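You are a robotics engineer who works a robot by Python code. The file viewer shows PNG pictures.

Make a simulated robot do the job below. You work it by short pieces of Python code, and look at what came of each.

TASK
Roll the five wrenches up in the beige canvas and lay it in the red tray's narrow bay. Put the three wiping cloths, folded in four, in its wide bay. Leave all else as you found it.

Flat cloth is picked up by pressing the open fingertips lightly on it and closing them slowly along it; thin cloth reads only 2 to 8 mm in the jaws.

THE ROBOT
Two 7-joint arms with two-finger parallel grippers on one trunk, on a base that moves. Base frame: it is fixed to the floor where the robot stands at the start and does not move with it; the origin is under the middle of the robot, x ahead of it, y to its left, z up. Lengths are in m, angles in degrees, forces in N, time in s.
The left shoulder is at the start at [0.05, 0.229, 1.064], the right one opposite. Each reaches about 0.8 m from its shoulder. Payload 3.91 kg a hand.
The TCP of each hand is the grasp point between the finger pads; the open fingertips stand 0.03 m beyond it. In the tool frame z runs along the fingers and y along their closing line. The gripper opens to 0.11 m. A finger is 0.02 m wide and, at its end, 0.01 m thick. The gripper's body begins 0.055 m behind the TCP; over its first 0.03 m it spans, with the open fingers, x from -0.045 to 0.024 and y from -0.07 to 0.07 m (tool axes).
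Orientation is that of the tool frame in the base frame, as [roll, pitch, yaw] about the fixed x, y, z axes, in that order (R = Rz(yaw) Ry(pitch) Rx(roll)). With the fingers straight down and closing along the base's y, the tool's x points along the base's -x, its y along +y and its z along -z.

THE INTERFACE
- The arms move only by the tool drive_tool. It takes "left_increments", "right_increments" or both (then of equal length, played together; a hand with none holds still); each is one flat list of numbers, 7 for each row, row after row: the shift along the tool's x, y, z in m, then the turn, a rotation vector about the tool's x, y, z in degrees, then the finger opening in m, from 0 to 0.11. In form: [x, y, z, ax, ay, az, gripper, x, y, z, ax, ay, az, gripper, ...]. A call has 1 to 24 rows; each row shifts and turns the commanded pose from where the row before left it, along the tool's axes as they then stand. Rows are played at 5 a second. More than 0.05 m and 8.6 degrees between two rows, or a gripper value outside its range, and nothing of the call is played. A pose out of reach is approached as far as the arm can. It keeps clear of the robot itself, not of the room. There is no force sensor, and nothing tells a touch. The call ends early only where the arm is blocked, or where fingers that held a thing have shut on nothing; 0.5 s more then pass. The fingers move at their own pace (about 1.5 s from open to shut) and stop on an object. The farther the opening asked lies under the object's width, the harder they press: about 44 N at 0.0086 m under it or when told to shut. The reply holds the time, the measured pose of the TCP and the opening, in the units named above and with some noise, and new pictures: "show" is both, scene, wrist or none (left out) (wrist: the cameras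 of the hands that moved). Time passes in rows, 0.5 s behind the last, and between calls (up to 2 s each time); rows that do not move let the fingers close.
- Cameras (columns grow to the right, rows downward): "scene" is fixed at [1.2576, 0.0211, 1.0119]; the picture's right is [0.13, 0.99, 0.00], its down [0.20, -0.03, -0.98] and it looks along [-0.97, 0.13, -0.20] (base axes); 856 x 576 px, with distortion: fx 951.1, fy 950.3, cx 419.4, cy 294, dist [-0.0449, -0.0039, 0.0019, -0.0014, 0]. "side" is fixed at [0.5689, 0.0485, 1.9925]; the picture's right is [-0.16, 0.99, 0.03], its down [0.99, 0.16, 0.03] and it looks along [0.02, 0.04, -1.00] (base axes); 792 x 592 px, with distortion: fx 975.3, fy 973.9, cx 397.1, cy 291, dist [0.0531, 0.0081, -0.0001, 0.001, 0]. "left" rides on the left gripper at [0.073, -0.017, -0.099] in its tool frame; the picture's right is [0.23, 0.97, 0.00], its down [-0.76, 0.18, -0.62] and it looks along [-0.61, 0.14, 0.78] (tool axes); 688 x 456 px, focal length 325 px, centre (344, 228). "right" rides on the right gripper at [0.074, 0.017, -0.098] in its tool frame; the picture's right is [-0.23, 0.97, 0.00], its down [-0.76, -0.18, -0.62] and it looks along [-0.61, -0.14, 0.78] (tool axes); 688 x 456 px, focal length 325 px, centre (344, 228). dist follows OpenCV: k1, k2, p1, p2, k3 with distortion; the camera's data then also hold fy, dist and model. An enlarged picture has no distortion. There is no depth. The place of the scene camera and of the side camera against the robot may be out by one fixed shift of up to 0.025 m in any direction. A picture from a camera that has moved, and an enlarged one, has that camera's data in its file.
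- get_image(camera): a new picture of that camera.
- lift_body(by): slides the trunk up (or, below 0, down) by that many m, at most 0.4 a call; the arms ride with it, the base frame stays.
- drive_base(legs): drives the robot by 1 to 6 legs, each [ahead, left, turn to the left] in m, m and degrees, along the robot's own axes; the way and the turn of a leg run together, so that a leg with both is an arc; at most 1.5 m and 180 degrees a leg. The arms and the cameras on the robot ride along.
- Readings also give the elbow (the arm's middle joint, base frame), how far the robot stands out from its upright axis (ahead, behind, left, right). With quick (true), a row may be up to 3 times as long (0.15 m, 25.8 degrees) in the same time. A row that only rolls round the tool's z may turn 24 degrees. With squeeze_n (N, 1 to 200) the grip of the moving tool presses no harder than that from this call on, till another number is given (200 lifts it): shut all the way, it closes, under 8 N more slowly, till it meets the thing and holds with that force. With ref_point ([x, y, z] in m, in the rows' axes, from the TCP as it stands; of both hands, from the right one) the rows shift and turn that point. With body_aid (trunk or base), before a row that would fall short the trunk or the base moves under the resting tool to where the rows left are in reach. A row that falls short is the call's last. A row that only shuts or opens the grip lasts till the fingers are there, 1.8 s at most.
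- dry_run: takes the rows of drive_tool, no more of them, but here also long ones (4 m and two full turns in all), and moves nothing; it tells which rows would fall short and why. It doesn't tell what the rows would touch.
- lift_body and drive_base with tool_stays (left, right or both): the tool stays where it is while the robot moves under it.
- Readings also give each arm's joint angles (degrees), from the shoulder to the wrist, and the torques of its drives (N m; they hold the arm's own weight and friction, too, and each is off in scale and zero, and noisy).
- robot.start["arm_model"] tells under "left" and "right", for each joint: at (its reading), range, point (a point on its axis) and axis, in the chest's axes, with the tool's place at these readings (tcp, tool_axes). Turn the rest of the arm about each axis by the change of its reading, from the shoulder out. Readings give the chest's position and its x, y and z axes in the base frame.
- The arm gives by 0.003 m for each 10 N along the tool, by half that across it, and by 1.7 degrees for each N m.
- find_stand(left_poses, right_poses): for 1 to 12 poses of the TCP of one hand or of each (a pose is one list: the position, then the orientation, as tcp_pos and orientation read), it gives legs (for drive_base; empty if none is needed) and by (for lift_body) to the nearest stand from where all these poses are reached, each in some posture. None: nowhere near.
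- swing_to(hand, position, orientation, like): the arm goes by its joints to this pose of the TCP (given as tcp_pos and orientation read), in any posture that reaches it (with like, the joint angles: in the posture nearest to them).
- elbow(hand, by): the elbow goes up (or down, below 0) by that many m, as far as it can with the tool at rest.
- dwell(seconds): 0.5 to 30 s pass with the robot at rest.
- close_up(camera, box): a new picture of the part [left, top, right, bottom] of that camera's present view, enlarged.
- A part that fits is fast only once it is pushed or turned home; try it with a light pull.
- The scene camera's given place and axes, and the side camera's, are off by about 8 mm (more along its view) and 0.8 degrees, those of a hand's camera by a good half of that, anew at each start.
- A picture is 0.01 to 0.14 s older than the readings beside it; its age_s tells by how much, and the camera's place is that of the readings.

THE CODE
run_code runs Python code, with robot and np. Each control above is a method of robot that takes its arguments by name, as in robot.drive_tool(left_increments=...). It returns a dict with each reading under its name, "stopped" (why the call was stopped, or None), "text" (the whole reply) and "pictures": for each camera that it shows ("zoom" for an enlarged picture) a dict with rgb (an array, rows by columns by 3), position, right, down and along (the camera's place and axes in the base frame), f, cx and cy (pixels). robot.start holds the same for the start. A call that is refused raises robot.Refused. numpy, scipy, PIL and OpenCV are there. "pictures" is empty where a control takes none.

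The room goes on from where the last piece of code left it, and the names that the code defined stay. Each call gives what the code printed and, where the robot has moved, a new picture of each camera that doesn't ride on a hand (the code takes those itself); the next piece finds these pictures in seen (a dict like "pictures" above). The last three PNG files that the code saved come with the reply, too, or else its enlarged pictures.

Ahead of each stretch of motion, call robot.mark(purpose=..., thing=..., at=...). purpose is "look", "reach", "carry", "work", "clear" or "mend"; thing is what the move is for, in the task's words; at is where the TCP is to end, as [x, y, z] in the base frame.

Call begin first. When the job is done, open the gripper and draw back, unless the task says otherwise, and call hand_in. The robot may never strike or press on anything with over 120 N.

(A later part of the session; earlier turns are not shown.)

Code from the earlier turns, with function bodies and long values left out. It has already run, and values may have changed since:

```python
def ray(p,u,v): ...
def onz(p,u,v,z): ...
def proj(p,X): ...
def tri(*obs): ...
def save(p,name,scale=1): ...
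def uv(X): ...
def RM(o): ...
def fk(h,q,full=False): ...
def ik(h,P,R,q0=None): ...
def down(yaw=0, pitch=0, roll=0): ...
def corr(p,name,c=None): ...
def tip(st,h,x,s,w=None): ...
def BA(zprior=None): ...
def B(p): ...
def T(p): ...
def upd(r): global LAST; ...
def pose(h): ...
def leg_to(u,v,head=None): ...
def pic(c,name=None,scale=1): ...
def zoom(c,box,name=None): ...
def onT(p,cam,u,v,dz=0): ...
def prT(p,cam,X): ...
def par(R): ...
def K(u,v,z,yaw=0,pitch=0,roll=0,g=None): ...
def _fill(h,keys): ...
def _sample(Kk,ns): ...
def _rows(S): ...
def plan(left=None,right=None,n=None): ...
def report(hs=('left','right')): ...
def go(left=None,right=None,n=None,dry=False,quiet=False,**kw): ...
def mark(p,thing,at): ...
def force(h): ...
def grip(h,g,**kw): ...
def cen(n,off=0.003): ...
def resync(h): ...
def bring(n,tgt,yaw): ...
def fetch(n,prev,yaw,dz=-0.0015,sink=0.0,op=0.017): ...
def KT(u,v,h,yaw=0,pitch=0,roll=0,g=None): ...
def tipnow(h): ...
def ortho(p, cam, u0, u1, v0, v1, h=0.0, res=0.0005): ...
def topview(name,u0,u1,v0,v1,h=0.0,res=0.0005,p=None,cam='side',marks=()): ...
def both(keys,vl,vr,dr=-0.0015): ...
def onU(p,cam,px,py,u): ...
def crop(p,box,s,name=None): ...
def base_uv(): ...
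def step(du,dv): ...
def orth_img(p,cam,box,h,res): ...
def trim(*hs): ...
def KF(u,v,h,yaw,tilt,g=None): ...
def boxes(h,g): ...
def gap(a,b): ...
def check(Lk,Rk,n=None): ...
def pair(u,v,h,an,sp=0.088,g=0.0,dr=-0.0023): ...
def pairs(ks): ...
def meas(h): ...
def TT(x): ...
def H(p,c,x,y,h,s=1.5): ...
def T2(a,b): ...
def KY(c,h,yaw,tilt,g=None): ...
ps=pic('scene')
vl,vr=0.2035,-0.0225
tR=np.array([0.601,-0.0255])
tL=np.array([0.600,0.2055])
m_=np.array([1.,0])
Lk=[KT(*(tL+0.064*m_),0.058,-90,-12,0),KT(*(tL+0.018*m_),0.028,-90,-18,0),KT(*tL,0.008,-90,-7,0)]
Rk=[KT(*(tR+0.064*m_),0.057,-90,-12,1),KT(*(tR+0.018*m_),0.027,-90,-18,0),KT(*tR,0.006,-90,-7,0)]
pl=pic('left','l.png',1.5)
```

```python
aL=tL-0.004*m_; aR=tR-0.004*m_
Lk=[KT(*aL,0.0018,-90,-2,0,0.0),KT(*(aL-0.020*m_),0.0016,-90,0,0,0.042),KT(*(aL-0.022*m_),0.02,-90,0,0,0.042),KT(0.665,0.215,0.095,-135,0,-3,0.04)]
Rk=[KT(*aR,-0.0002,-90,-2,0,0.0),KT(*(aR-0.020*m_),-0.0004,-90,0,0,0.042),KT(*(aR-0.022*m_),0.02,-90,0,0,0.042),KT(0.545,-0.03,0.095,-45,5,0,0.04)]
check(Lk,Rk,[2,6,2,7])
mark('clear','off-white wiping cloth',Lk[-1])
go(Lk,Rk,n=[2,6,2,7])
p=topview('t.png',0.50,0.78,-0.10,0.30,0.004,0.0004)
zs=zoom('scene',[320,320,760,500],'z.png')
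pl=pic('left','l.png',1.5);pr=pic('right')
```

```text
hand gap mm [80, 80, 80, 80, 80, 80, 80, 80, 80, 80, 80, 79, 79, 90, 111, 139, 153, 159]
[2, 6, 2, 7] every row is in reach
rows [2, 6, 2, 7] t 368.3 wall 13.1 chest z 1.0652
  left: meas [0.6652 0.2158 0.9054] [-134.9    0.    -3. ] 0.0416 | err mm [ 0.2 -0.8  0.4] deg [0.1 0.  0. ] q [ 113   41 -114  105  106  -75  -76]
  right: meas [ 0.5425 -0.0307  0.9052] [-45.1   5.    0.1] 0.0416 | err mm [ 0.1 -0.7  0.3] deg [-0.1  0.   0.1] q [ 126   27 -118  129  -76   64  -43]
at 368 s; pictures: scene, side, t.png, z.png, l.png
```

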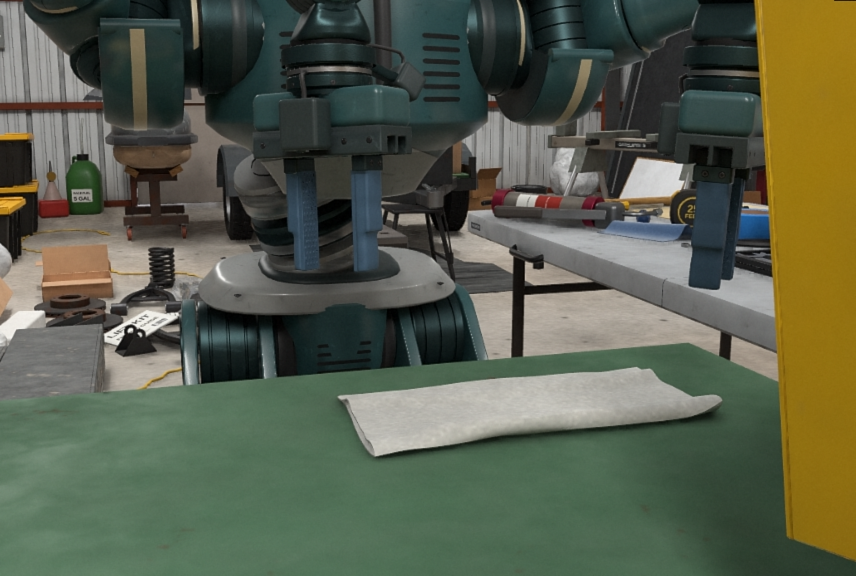

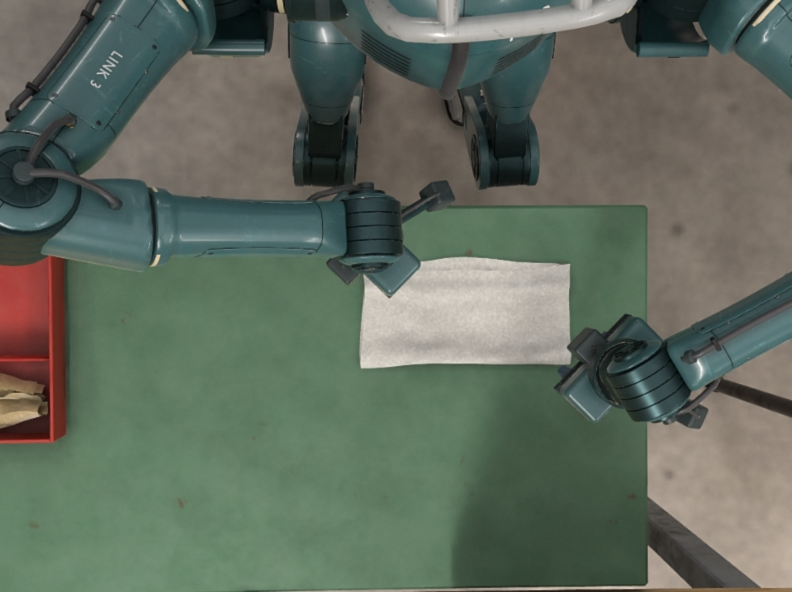

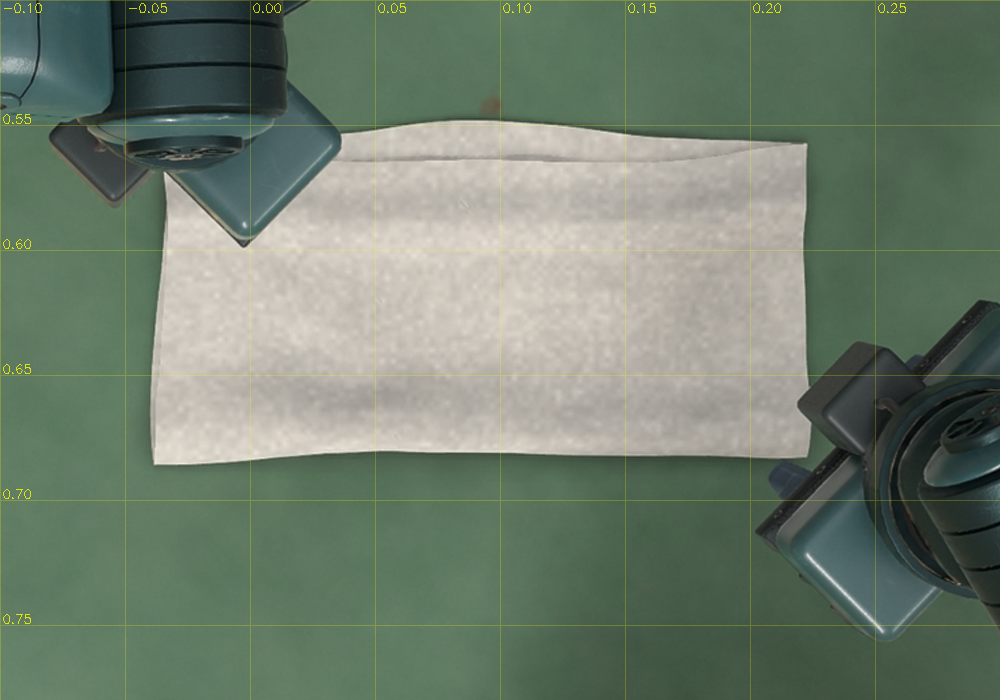

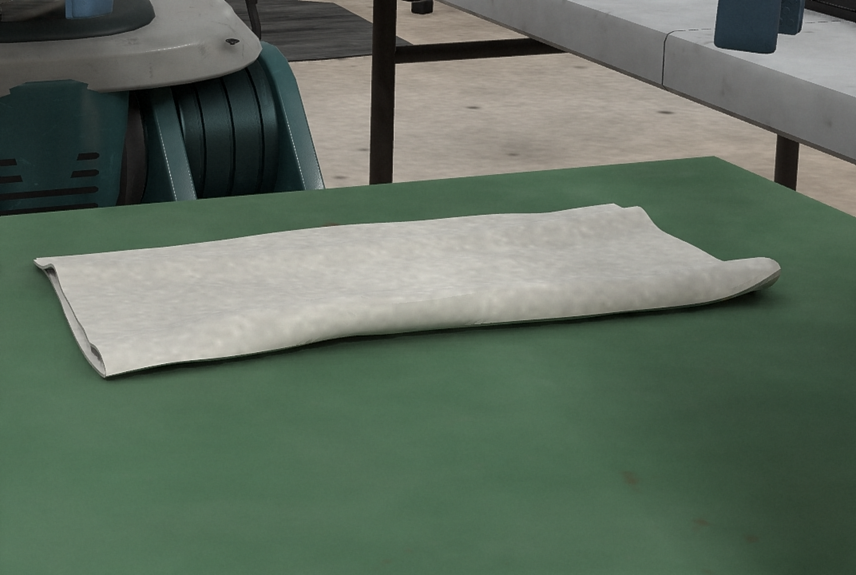

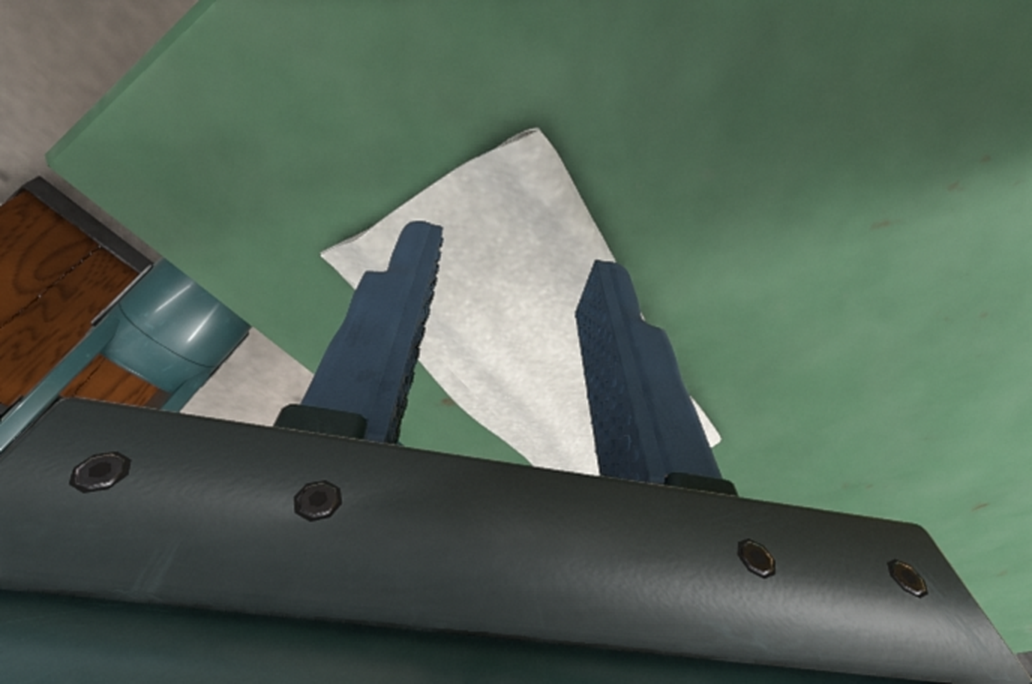

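```python
def pair2(un,v,h,g=0.0,sp=0.107,dr=-0.0016,tl=5,tr=12):
    return KF(un+sp,v,h,-180,tl,g),KF(un,v,h+dr,0,tr,g)
def pairs2(ks):
    z=[pair2(*k) for k in ks]; return [a for a,b in z],[b for a,b in z]
trim()
a,b=pair2(0.568,0.1025,0.02,0.04)
Lk=[KF(0.70,0.12,0.055,-172,5,0.04),a]
Rk=[KF(0.556,0.085,0.055,-8,11,0.04),b]
check(Lk,Rk,[7,3])
mark('reach','off-white wiping cloth',a)
go(Lk,Rk,n=[7,3])
pl=pic('left','l.png',1.5);pr=pic('right','r.png',1.5)
print(tipnow('left'),tipnow('right'))
```

```text
hand gap mm [159, 146, 128, 102, 81, 76, 78, 78, 67, 53, 44]
[7, 3] every row is in reach
rows [7, 3] t 370.9 wall 2.4 chest z 1.0647
  left: meas [0.6772 0.1025 0.8298] [-180.4   -5.2    0. ] 0.0416 | err mm [-0.4  0.  -0.1] deg [-0.4 -0.2  0. ] q [  99   18 -111   89  105  -75 -114]
  right: meas [0.5613 0.1026 0.8276] [ 0.1 11.8  0.1] 0.0416 | err mm [-0.5  0.1 -0.1] deg [ 0.1 -0.2  0.1] q [ 112   -2 -118  111  -90   60  -71]
[0.6745 0.1025 0.0199] [0.5674 0.1027 0.0182]
at 371 s; pictures: scene, side, l.png, r.png
```

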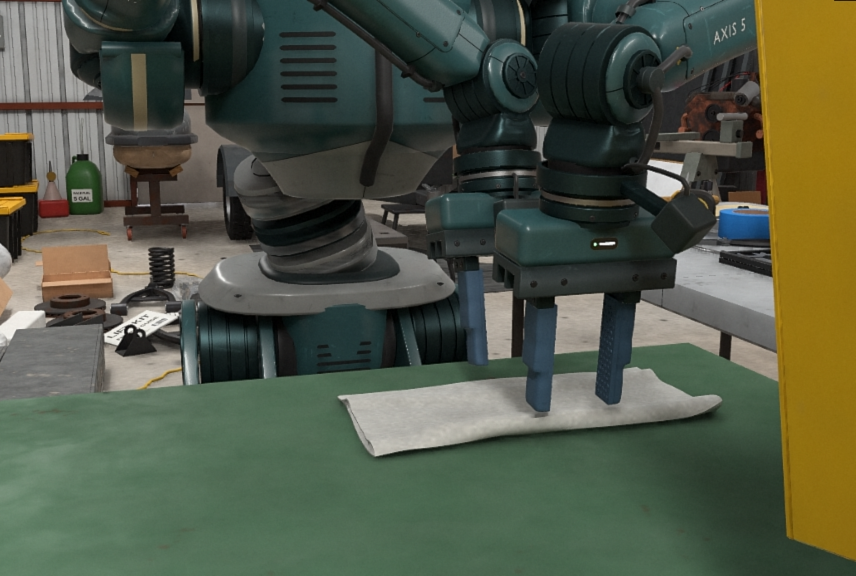

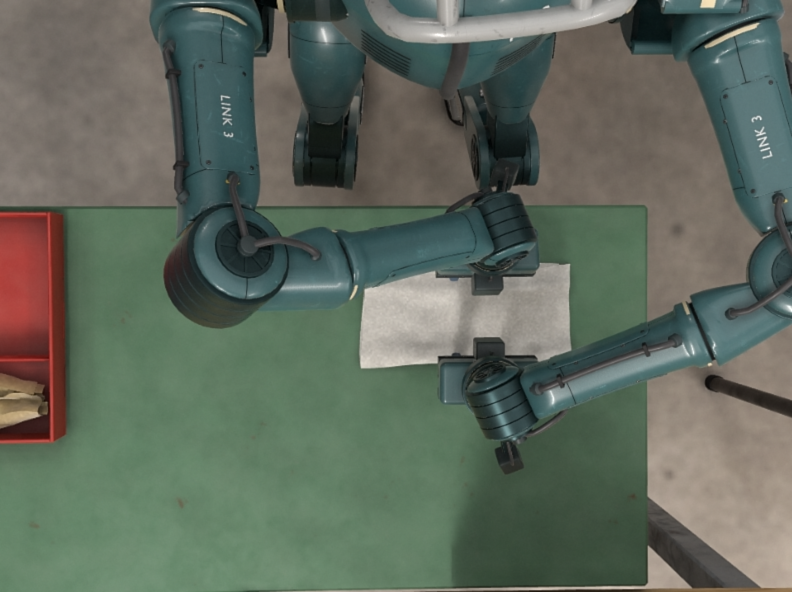

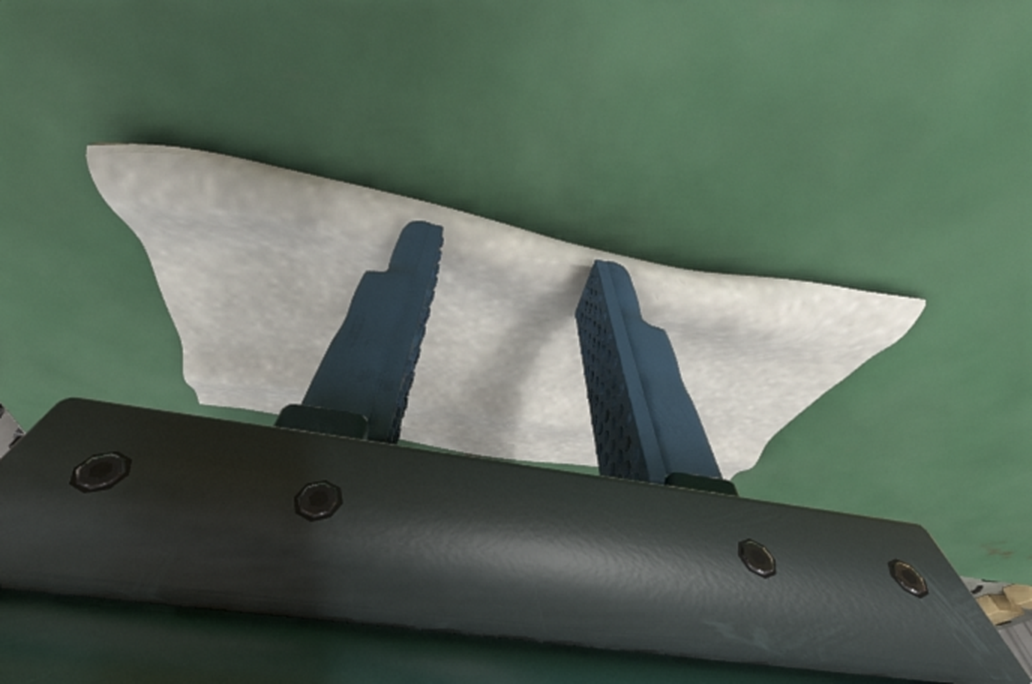

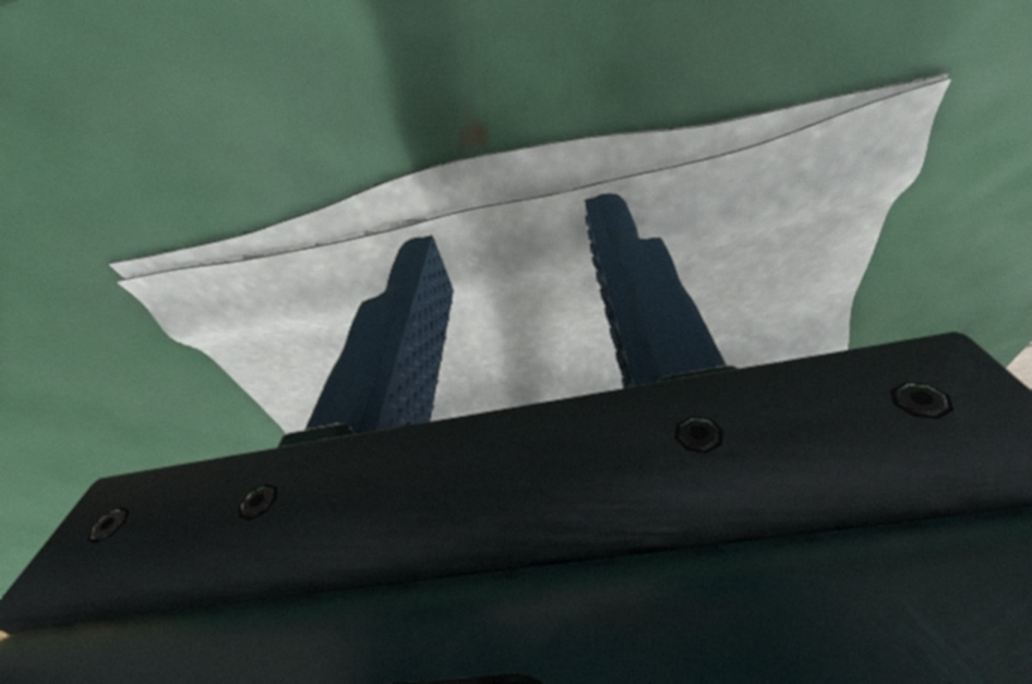

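```python
print('top',H(pr,'right',430,219,0.003),H(pr,'right',585,187,0.003),'bot',H(pr,'right',430,168,0.001),H(pr,'right',585,139,0.001))
print('far',H(pl,'left',440,204,0.003),H(pl,'left',600,250,0.003))
print('ends',H(pr,'right',109,265,0.001),H(pr,'right',949,74,0.002),H(pl,'left',926,301,0.003),H(pl,'left',87,147,0.008))
a,b=pair2(0.5675,0.1025,0.0008,None,sp=0.1055)
go([a],[b],n=[3])
zl=zoom('left',[230,110,460,260],'zl.png');zr=zoom('right',[230,90,460,240],'zr.png')
zs=zoom('scene',[440,350,680,480],'z.png')
```

```text
top [0.5638 0.0758 0.7805] [0.5651 0.1253 0.7805] bot [0.5481 0.0817 0.7785] [0.5508 0.1273 0.7785]
far [0.6808 0.1294 0.7805] [0.6769 0.0765 0.7805]
ends [ 0.5544 -0.0356  0.7785] [0.5568 0.2236 0.7795] [ 0.6842 -0.0411  0.7805] [0.6777 0.2257 0.7855]
rows [3] t 372.2 wall 5.5 chest z 1.0647
  left: meas [0.6749 0.1027 0.8113] [-180.3   -4.8   -0.1] 0.0388 | err mm [-0.7  0.2  0.6] deg [-0.3  0.2 -0.1] q [  97   18 -112   89  102  -73 -113]
  right: meas [0.5608 0.103  0.8106] [ 0.1 12.1  0.1] 0.0403 | err mm [-0.4  0.5  2.1] deg [0.1 0.1 0.1] q [ 111   -3 -120  110  -92   59  -69]
at 372 s; pictures: scene, side, zl.png, zr.png, z.png
```

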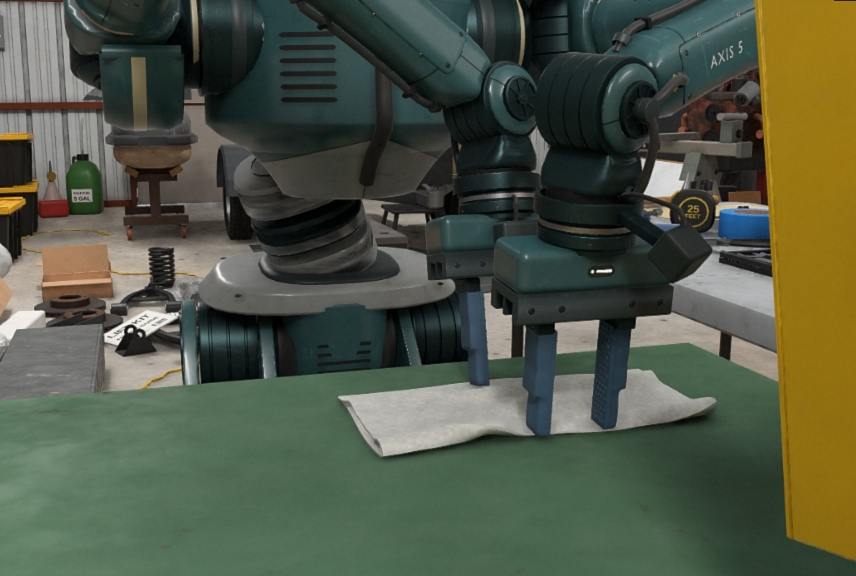

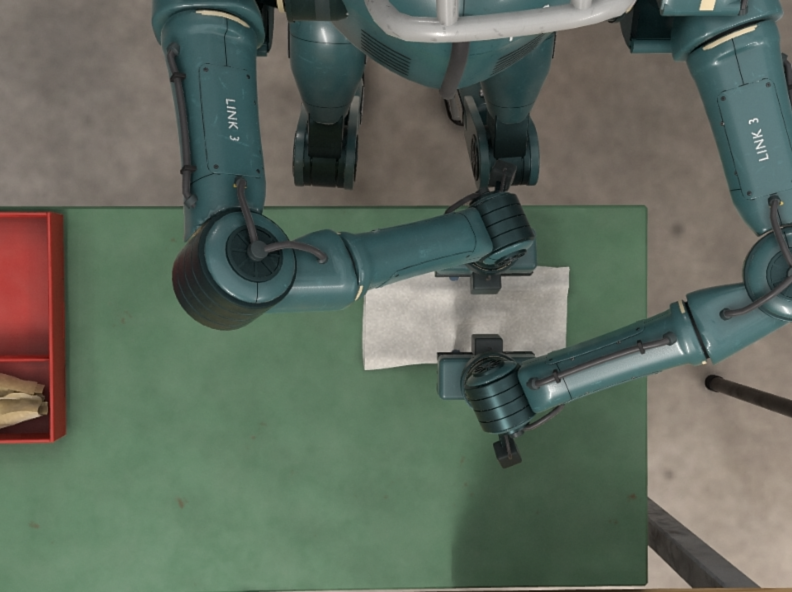

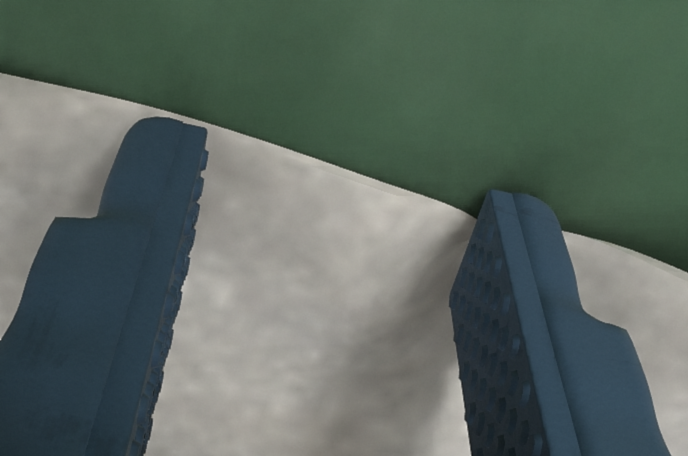

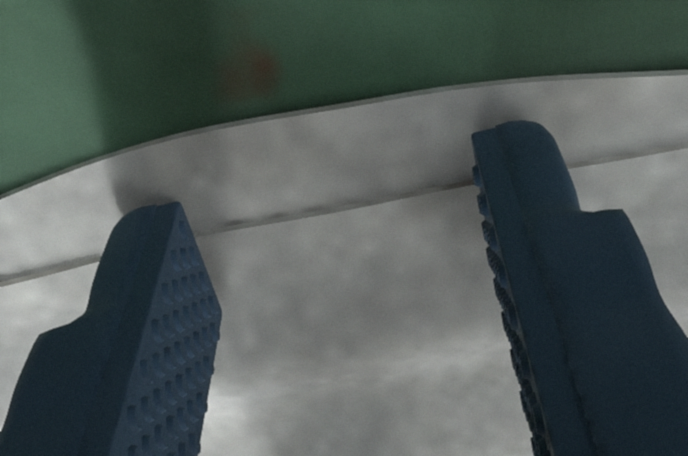

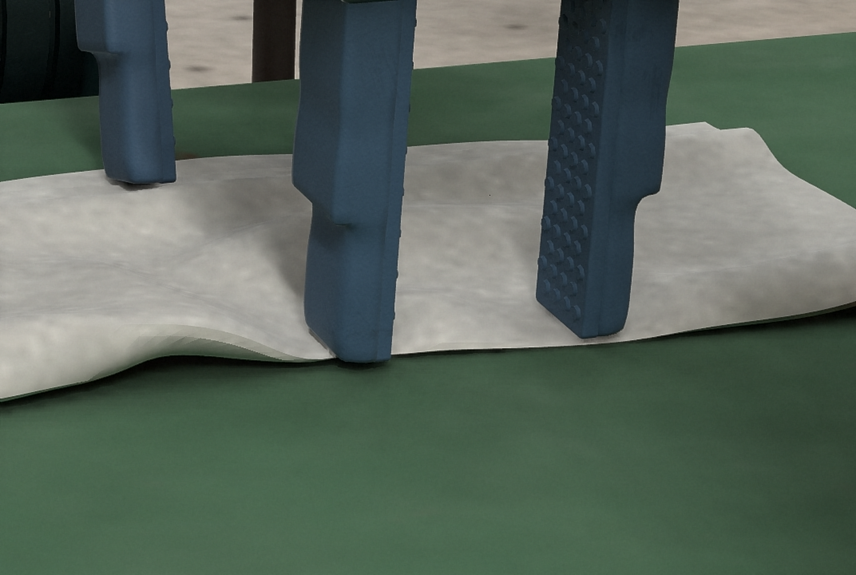

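```python
a0=KF(0.6728,0.1025,-0.0006,-180,4,0.039); b0=KF(0.5675,0.1025,-0.0008,0,12,0.04)
a1=KF(0.6728,0.1025,-0.0006,-180,4,0.0); b1=KF(0.5675,0.1025,-0.0008,0,12,0.0)
go([a0,a1],[b0,b1],n=[1,8])
pl=pic('left','l.png',1.5);zr=zoom('right',[230,90,460,240],'zr.png')
zs=zoom('scene',[340,330,740,490],'z.png')
```

```text
rows [1, 8] t 381.2 wall 46.7 chest z 1.0647
  left: meas [0.6739 0.1021 0.8114] [-180.2   -3.9   -0.1] 0.0021 | err mm [-1.  -0.4  2.1] deg [-0.2  0.1 -0.1] q [  98   18 -112   90  102  -72 -112]
  right: meas [0.5609 0.1029 0.8107] [ 0.3 12.1 -0. ] 0.0035 | err mm [-0.3  0.4  2.2] deg [ 0.3  0.1 -0. ] q [ 111   -3 -120  110  -92   59  -69]
at 381 s; pictures: scene, side, l.png, zr.png, z.png
```

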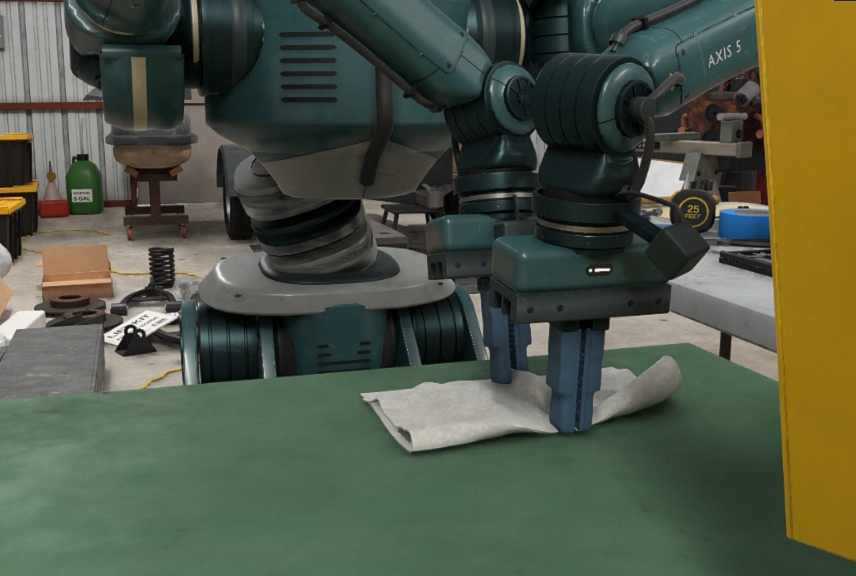

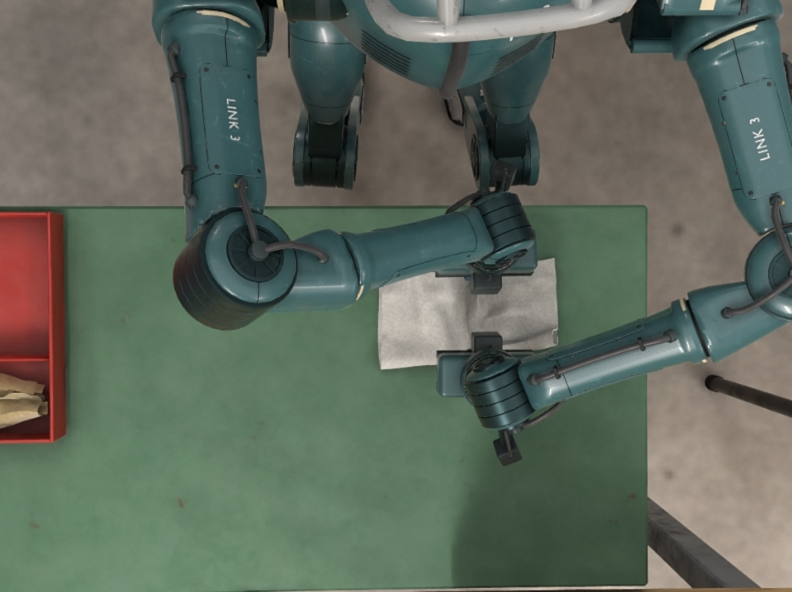

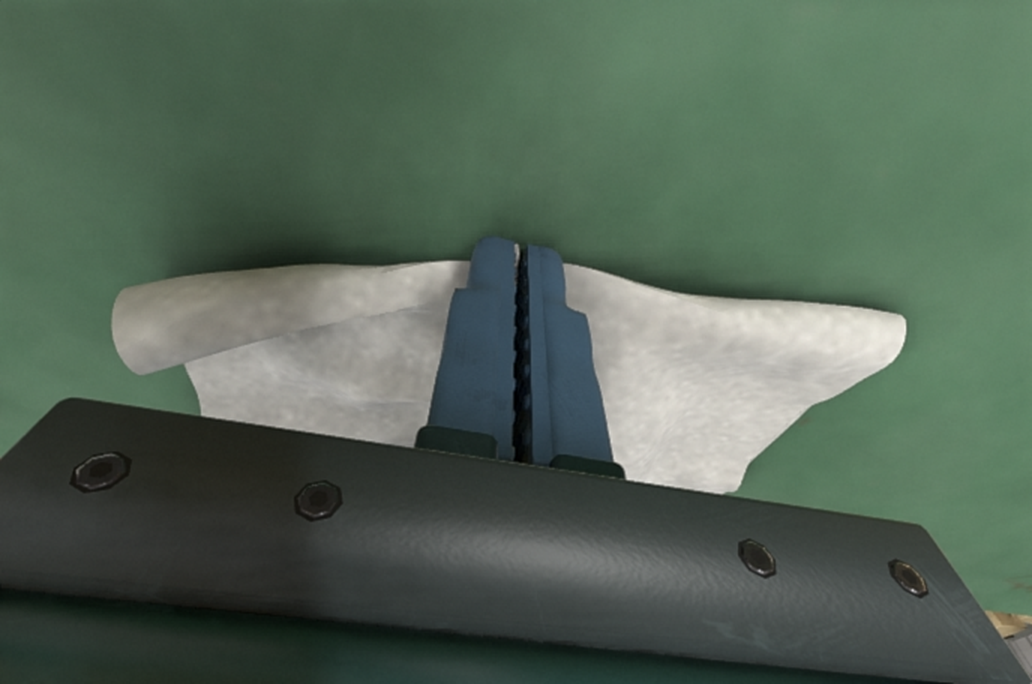

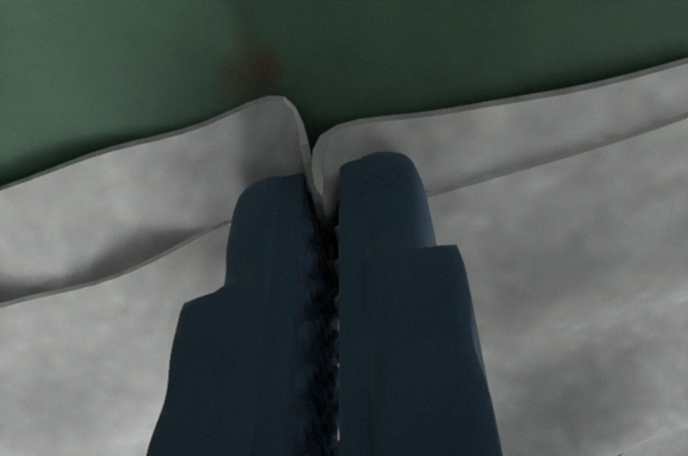

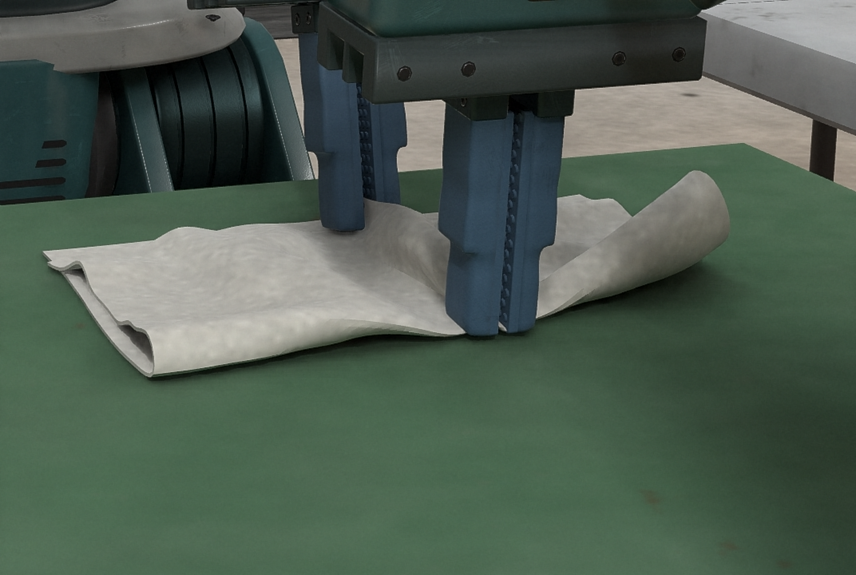

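```python
p=topview('t0.png',0.52,0.74,-0.05,0.25,0.004,0.0003)
a1=KF(0.6728,0.1025,-0.0002,-180,4,0.042); a2=KF(0.672,0.1025,0.016,-180,6,0.042)
mark('mend','off-white wiping cloth',a2)
go([a1,a2],n=[6,2])
pl=pic('left','l.png',1.5)
zs=zoom('scene',[340,330,740,490],'z.png')
```

```text
rows [6, 2] t 389.5 wall 31.5 chest z 1.0638
  left: meas [0.6745 0.1028 0.8264] [-180.1   -6.     0.1] 0.0423 | err mm [-0.6  0.3  0.6] deg [-0.1  0.   0.1] q [  99   18 -111   88  105  -75 -114]
at 389 s; pictures: scene, side, t0.png, l.png, z.png
```

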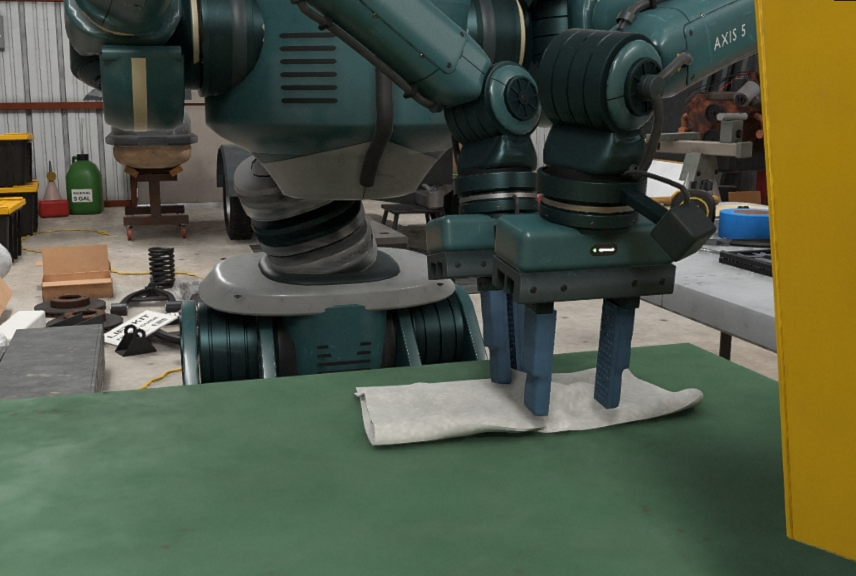

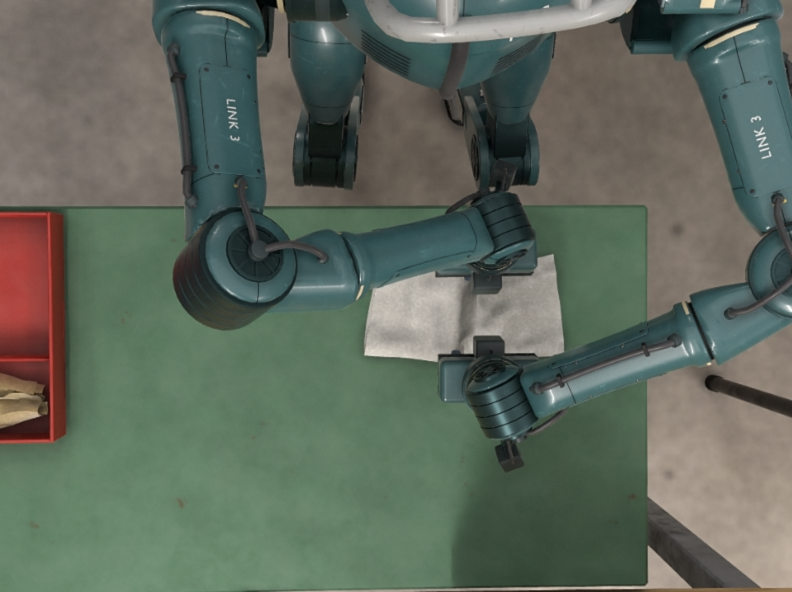

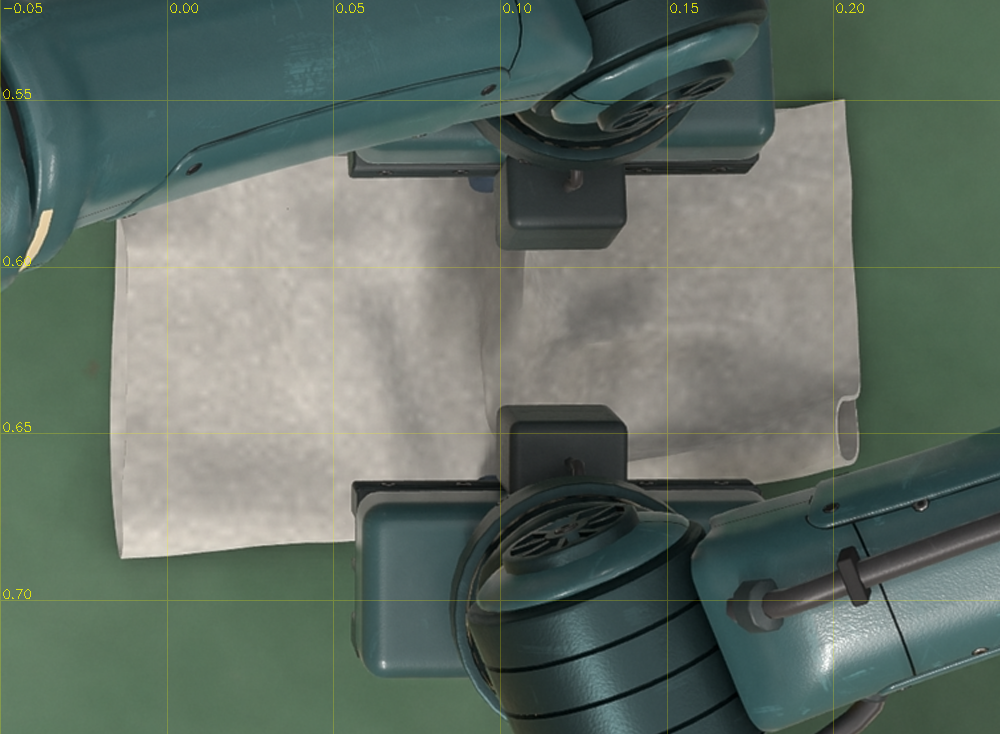

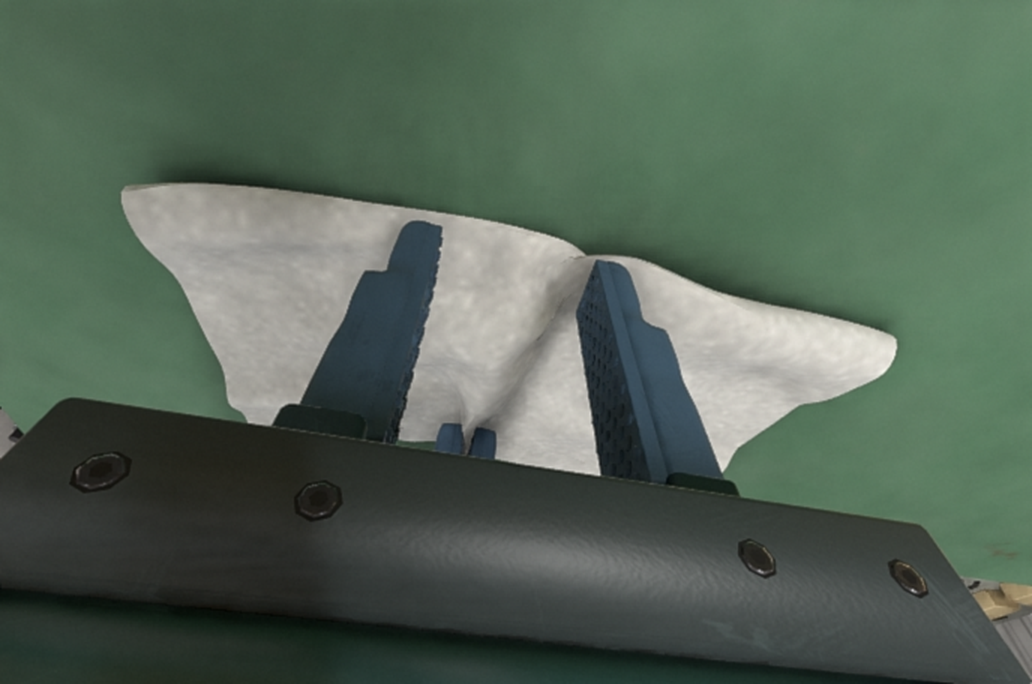

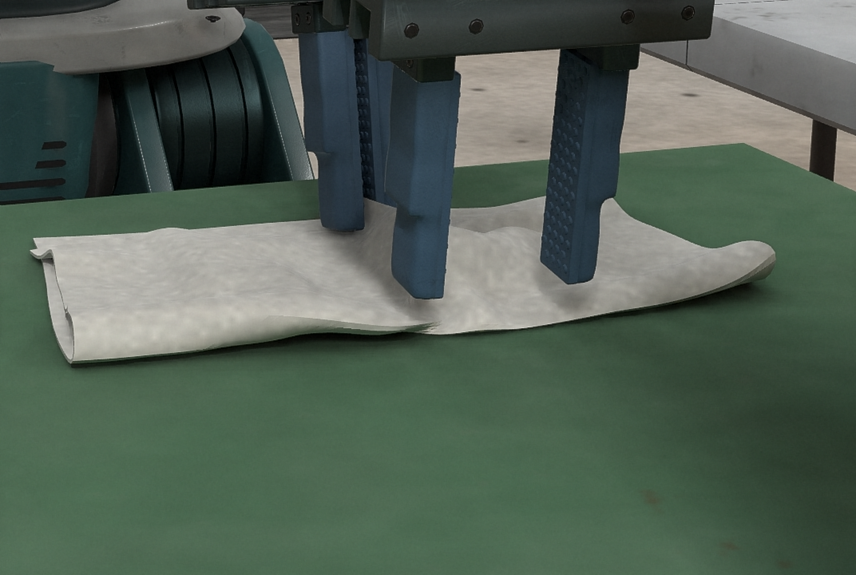

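```python
Rk=[KF(0.578,0.1015,0.06,0,20,0.0)]
Lk=[KF(0.675,0.098,0.04,-180,12,0.055)]
check(Lk,Rk,[6])
mark('mend','off-white wiping cloth',Rk[-1])
go(Lk,Rk,n=[6])
pl=pic('left','l.png',1.5)
zs=zoom('scene',[340,270,740,490],'z.png')
p=topview('t.png',0.52,0.74,-0.05,0.25,0.004,0.0003)
```

```text
hand gap mm [45, 45, 47, 51, 55, 59, 62]
[6] every row is in reach
rows [6] t 391.1 wall 6.3 chest z 1.0647
  left: meas [0.6812 0.0985 0.8498] [-180.1  -12.     0. ] 0.0553 | err mm [-0.   0.5  0.5] deg [-0.1  0.   0. ] q [  99   16 -108   81  112  -82 -120]
  right: meas [0.5674 0.1013 0.8678] [ 0.1 19.9 -0.3] 0.0032 | err mm [-0.4 -0.2 -0.4] deg [ 0.1 -0.1 -0.3] q [ 119   -2 -116  114  -92   63  -66]
at 391 s; pictures: scene, side, l.png, z.png, t.png
```

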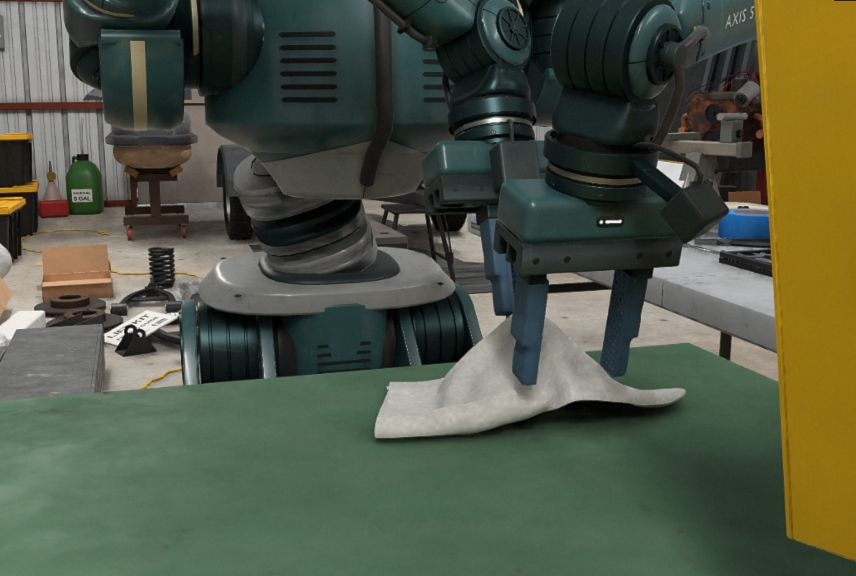

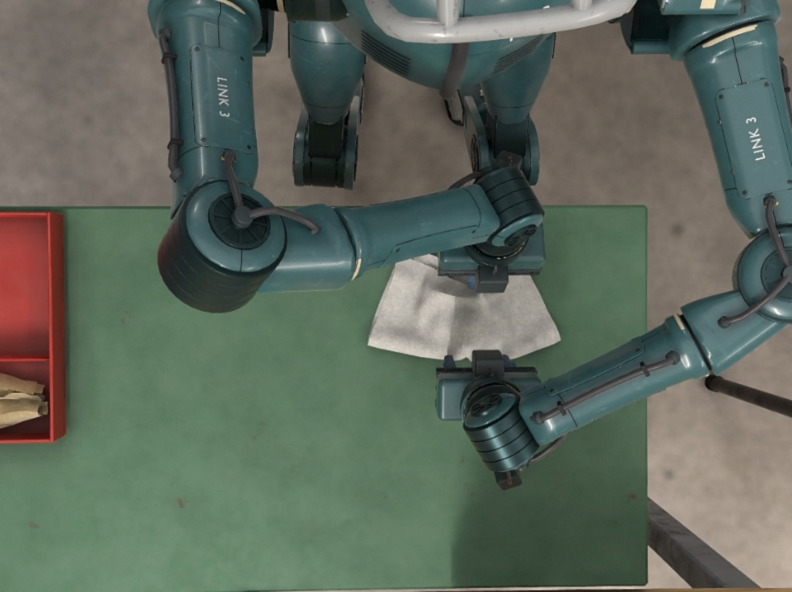

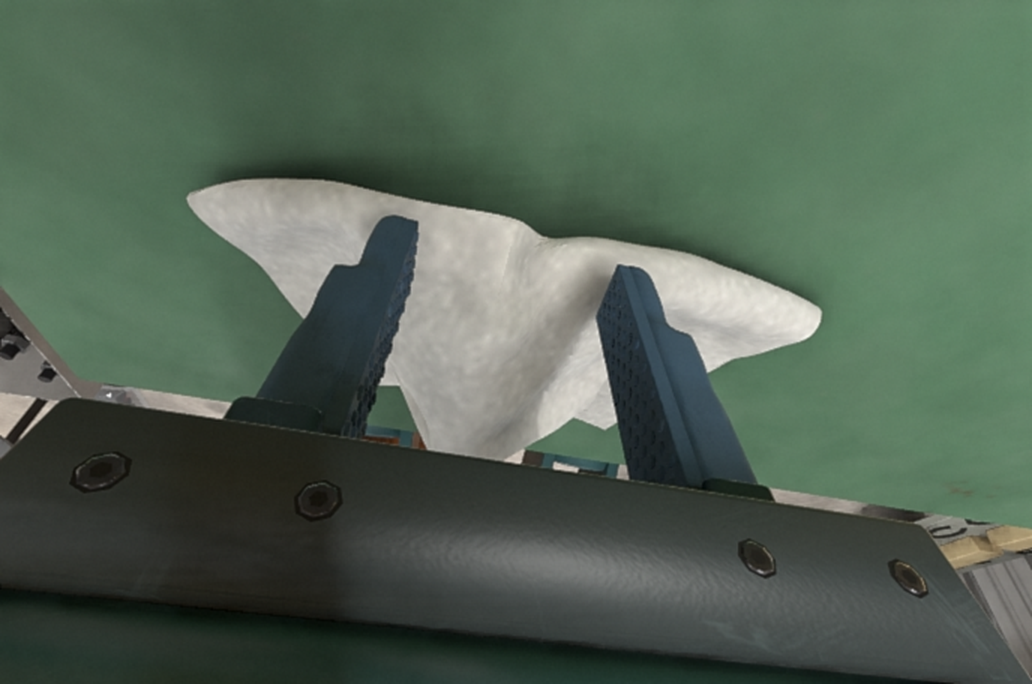

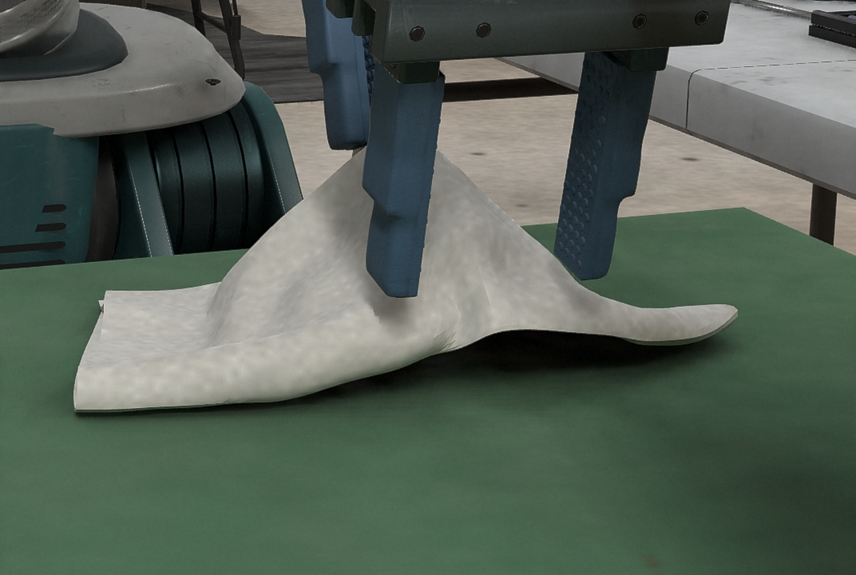

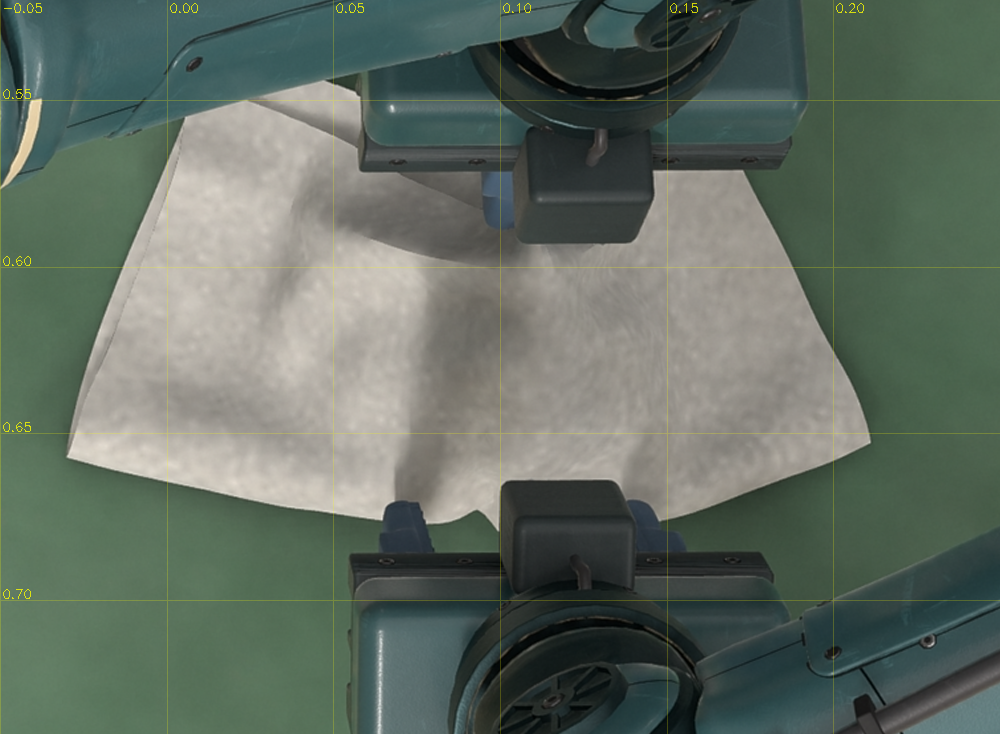

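```python
Rk=[KF(0.578,0.1015,0.135,0,26,0.0)]
Lk=[KF(0.69,0.102,0.105,-180,24,0.06)]
check(Lk,Rk,[6])
mark('mend','off-white wiping cloth',Rk[-1])
go(Lk,Rk,n=[6])
pl=pic('left','l.png',1.5)
zs=zoom('scene',[340,170,740,460],'z.png')
p=topview('t.png',0.50,0.72,-0.05,0.25,0.06,0.0003)
```

```text
hand gap mm [62, 67, 76, 85, 93, 96, 98]
[6] every row is in reach
rows [6] t 392.8 wall 6.5 chest z 1.0645
  left: meas [0.7015 0.1012 0.9126] [-180.1  -24.1   -0.1] 0.0584 | err mm [-0.7 -0.8  0.2] deg [-0.1 -0.1 -0.1] q [ 100   10 -104   63  123  -99 -129]
  right: meas [0.5647 0.1016 0.9416] [ 0.1 25.8 -0.2] 0.0032 | err mm [-0.2  0.1 -0.4] deg [ 0.1 -0.2 -0.2] q [ 128    1 -108  117  -87   69  -67]
at 394 s; pictures: scene, side, l.png, z.png, t.png
```

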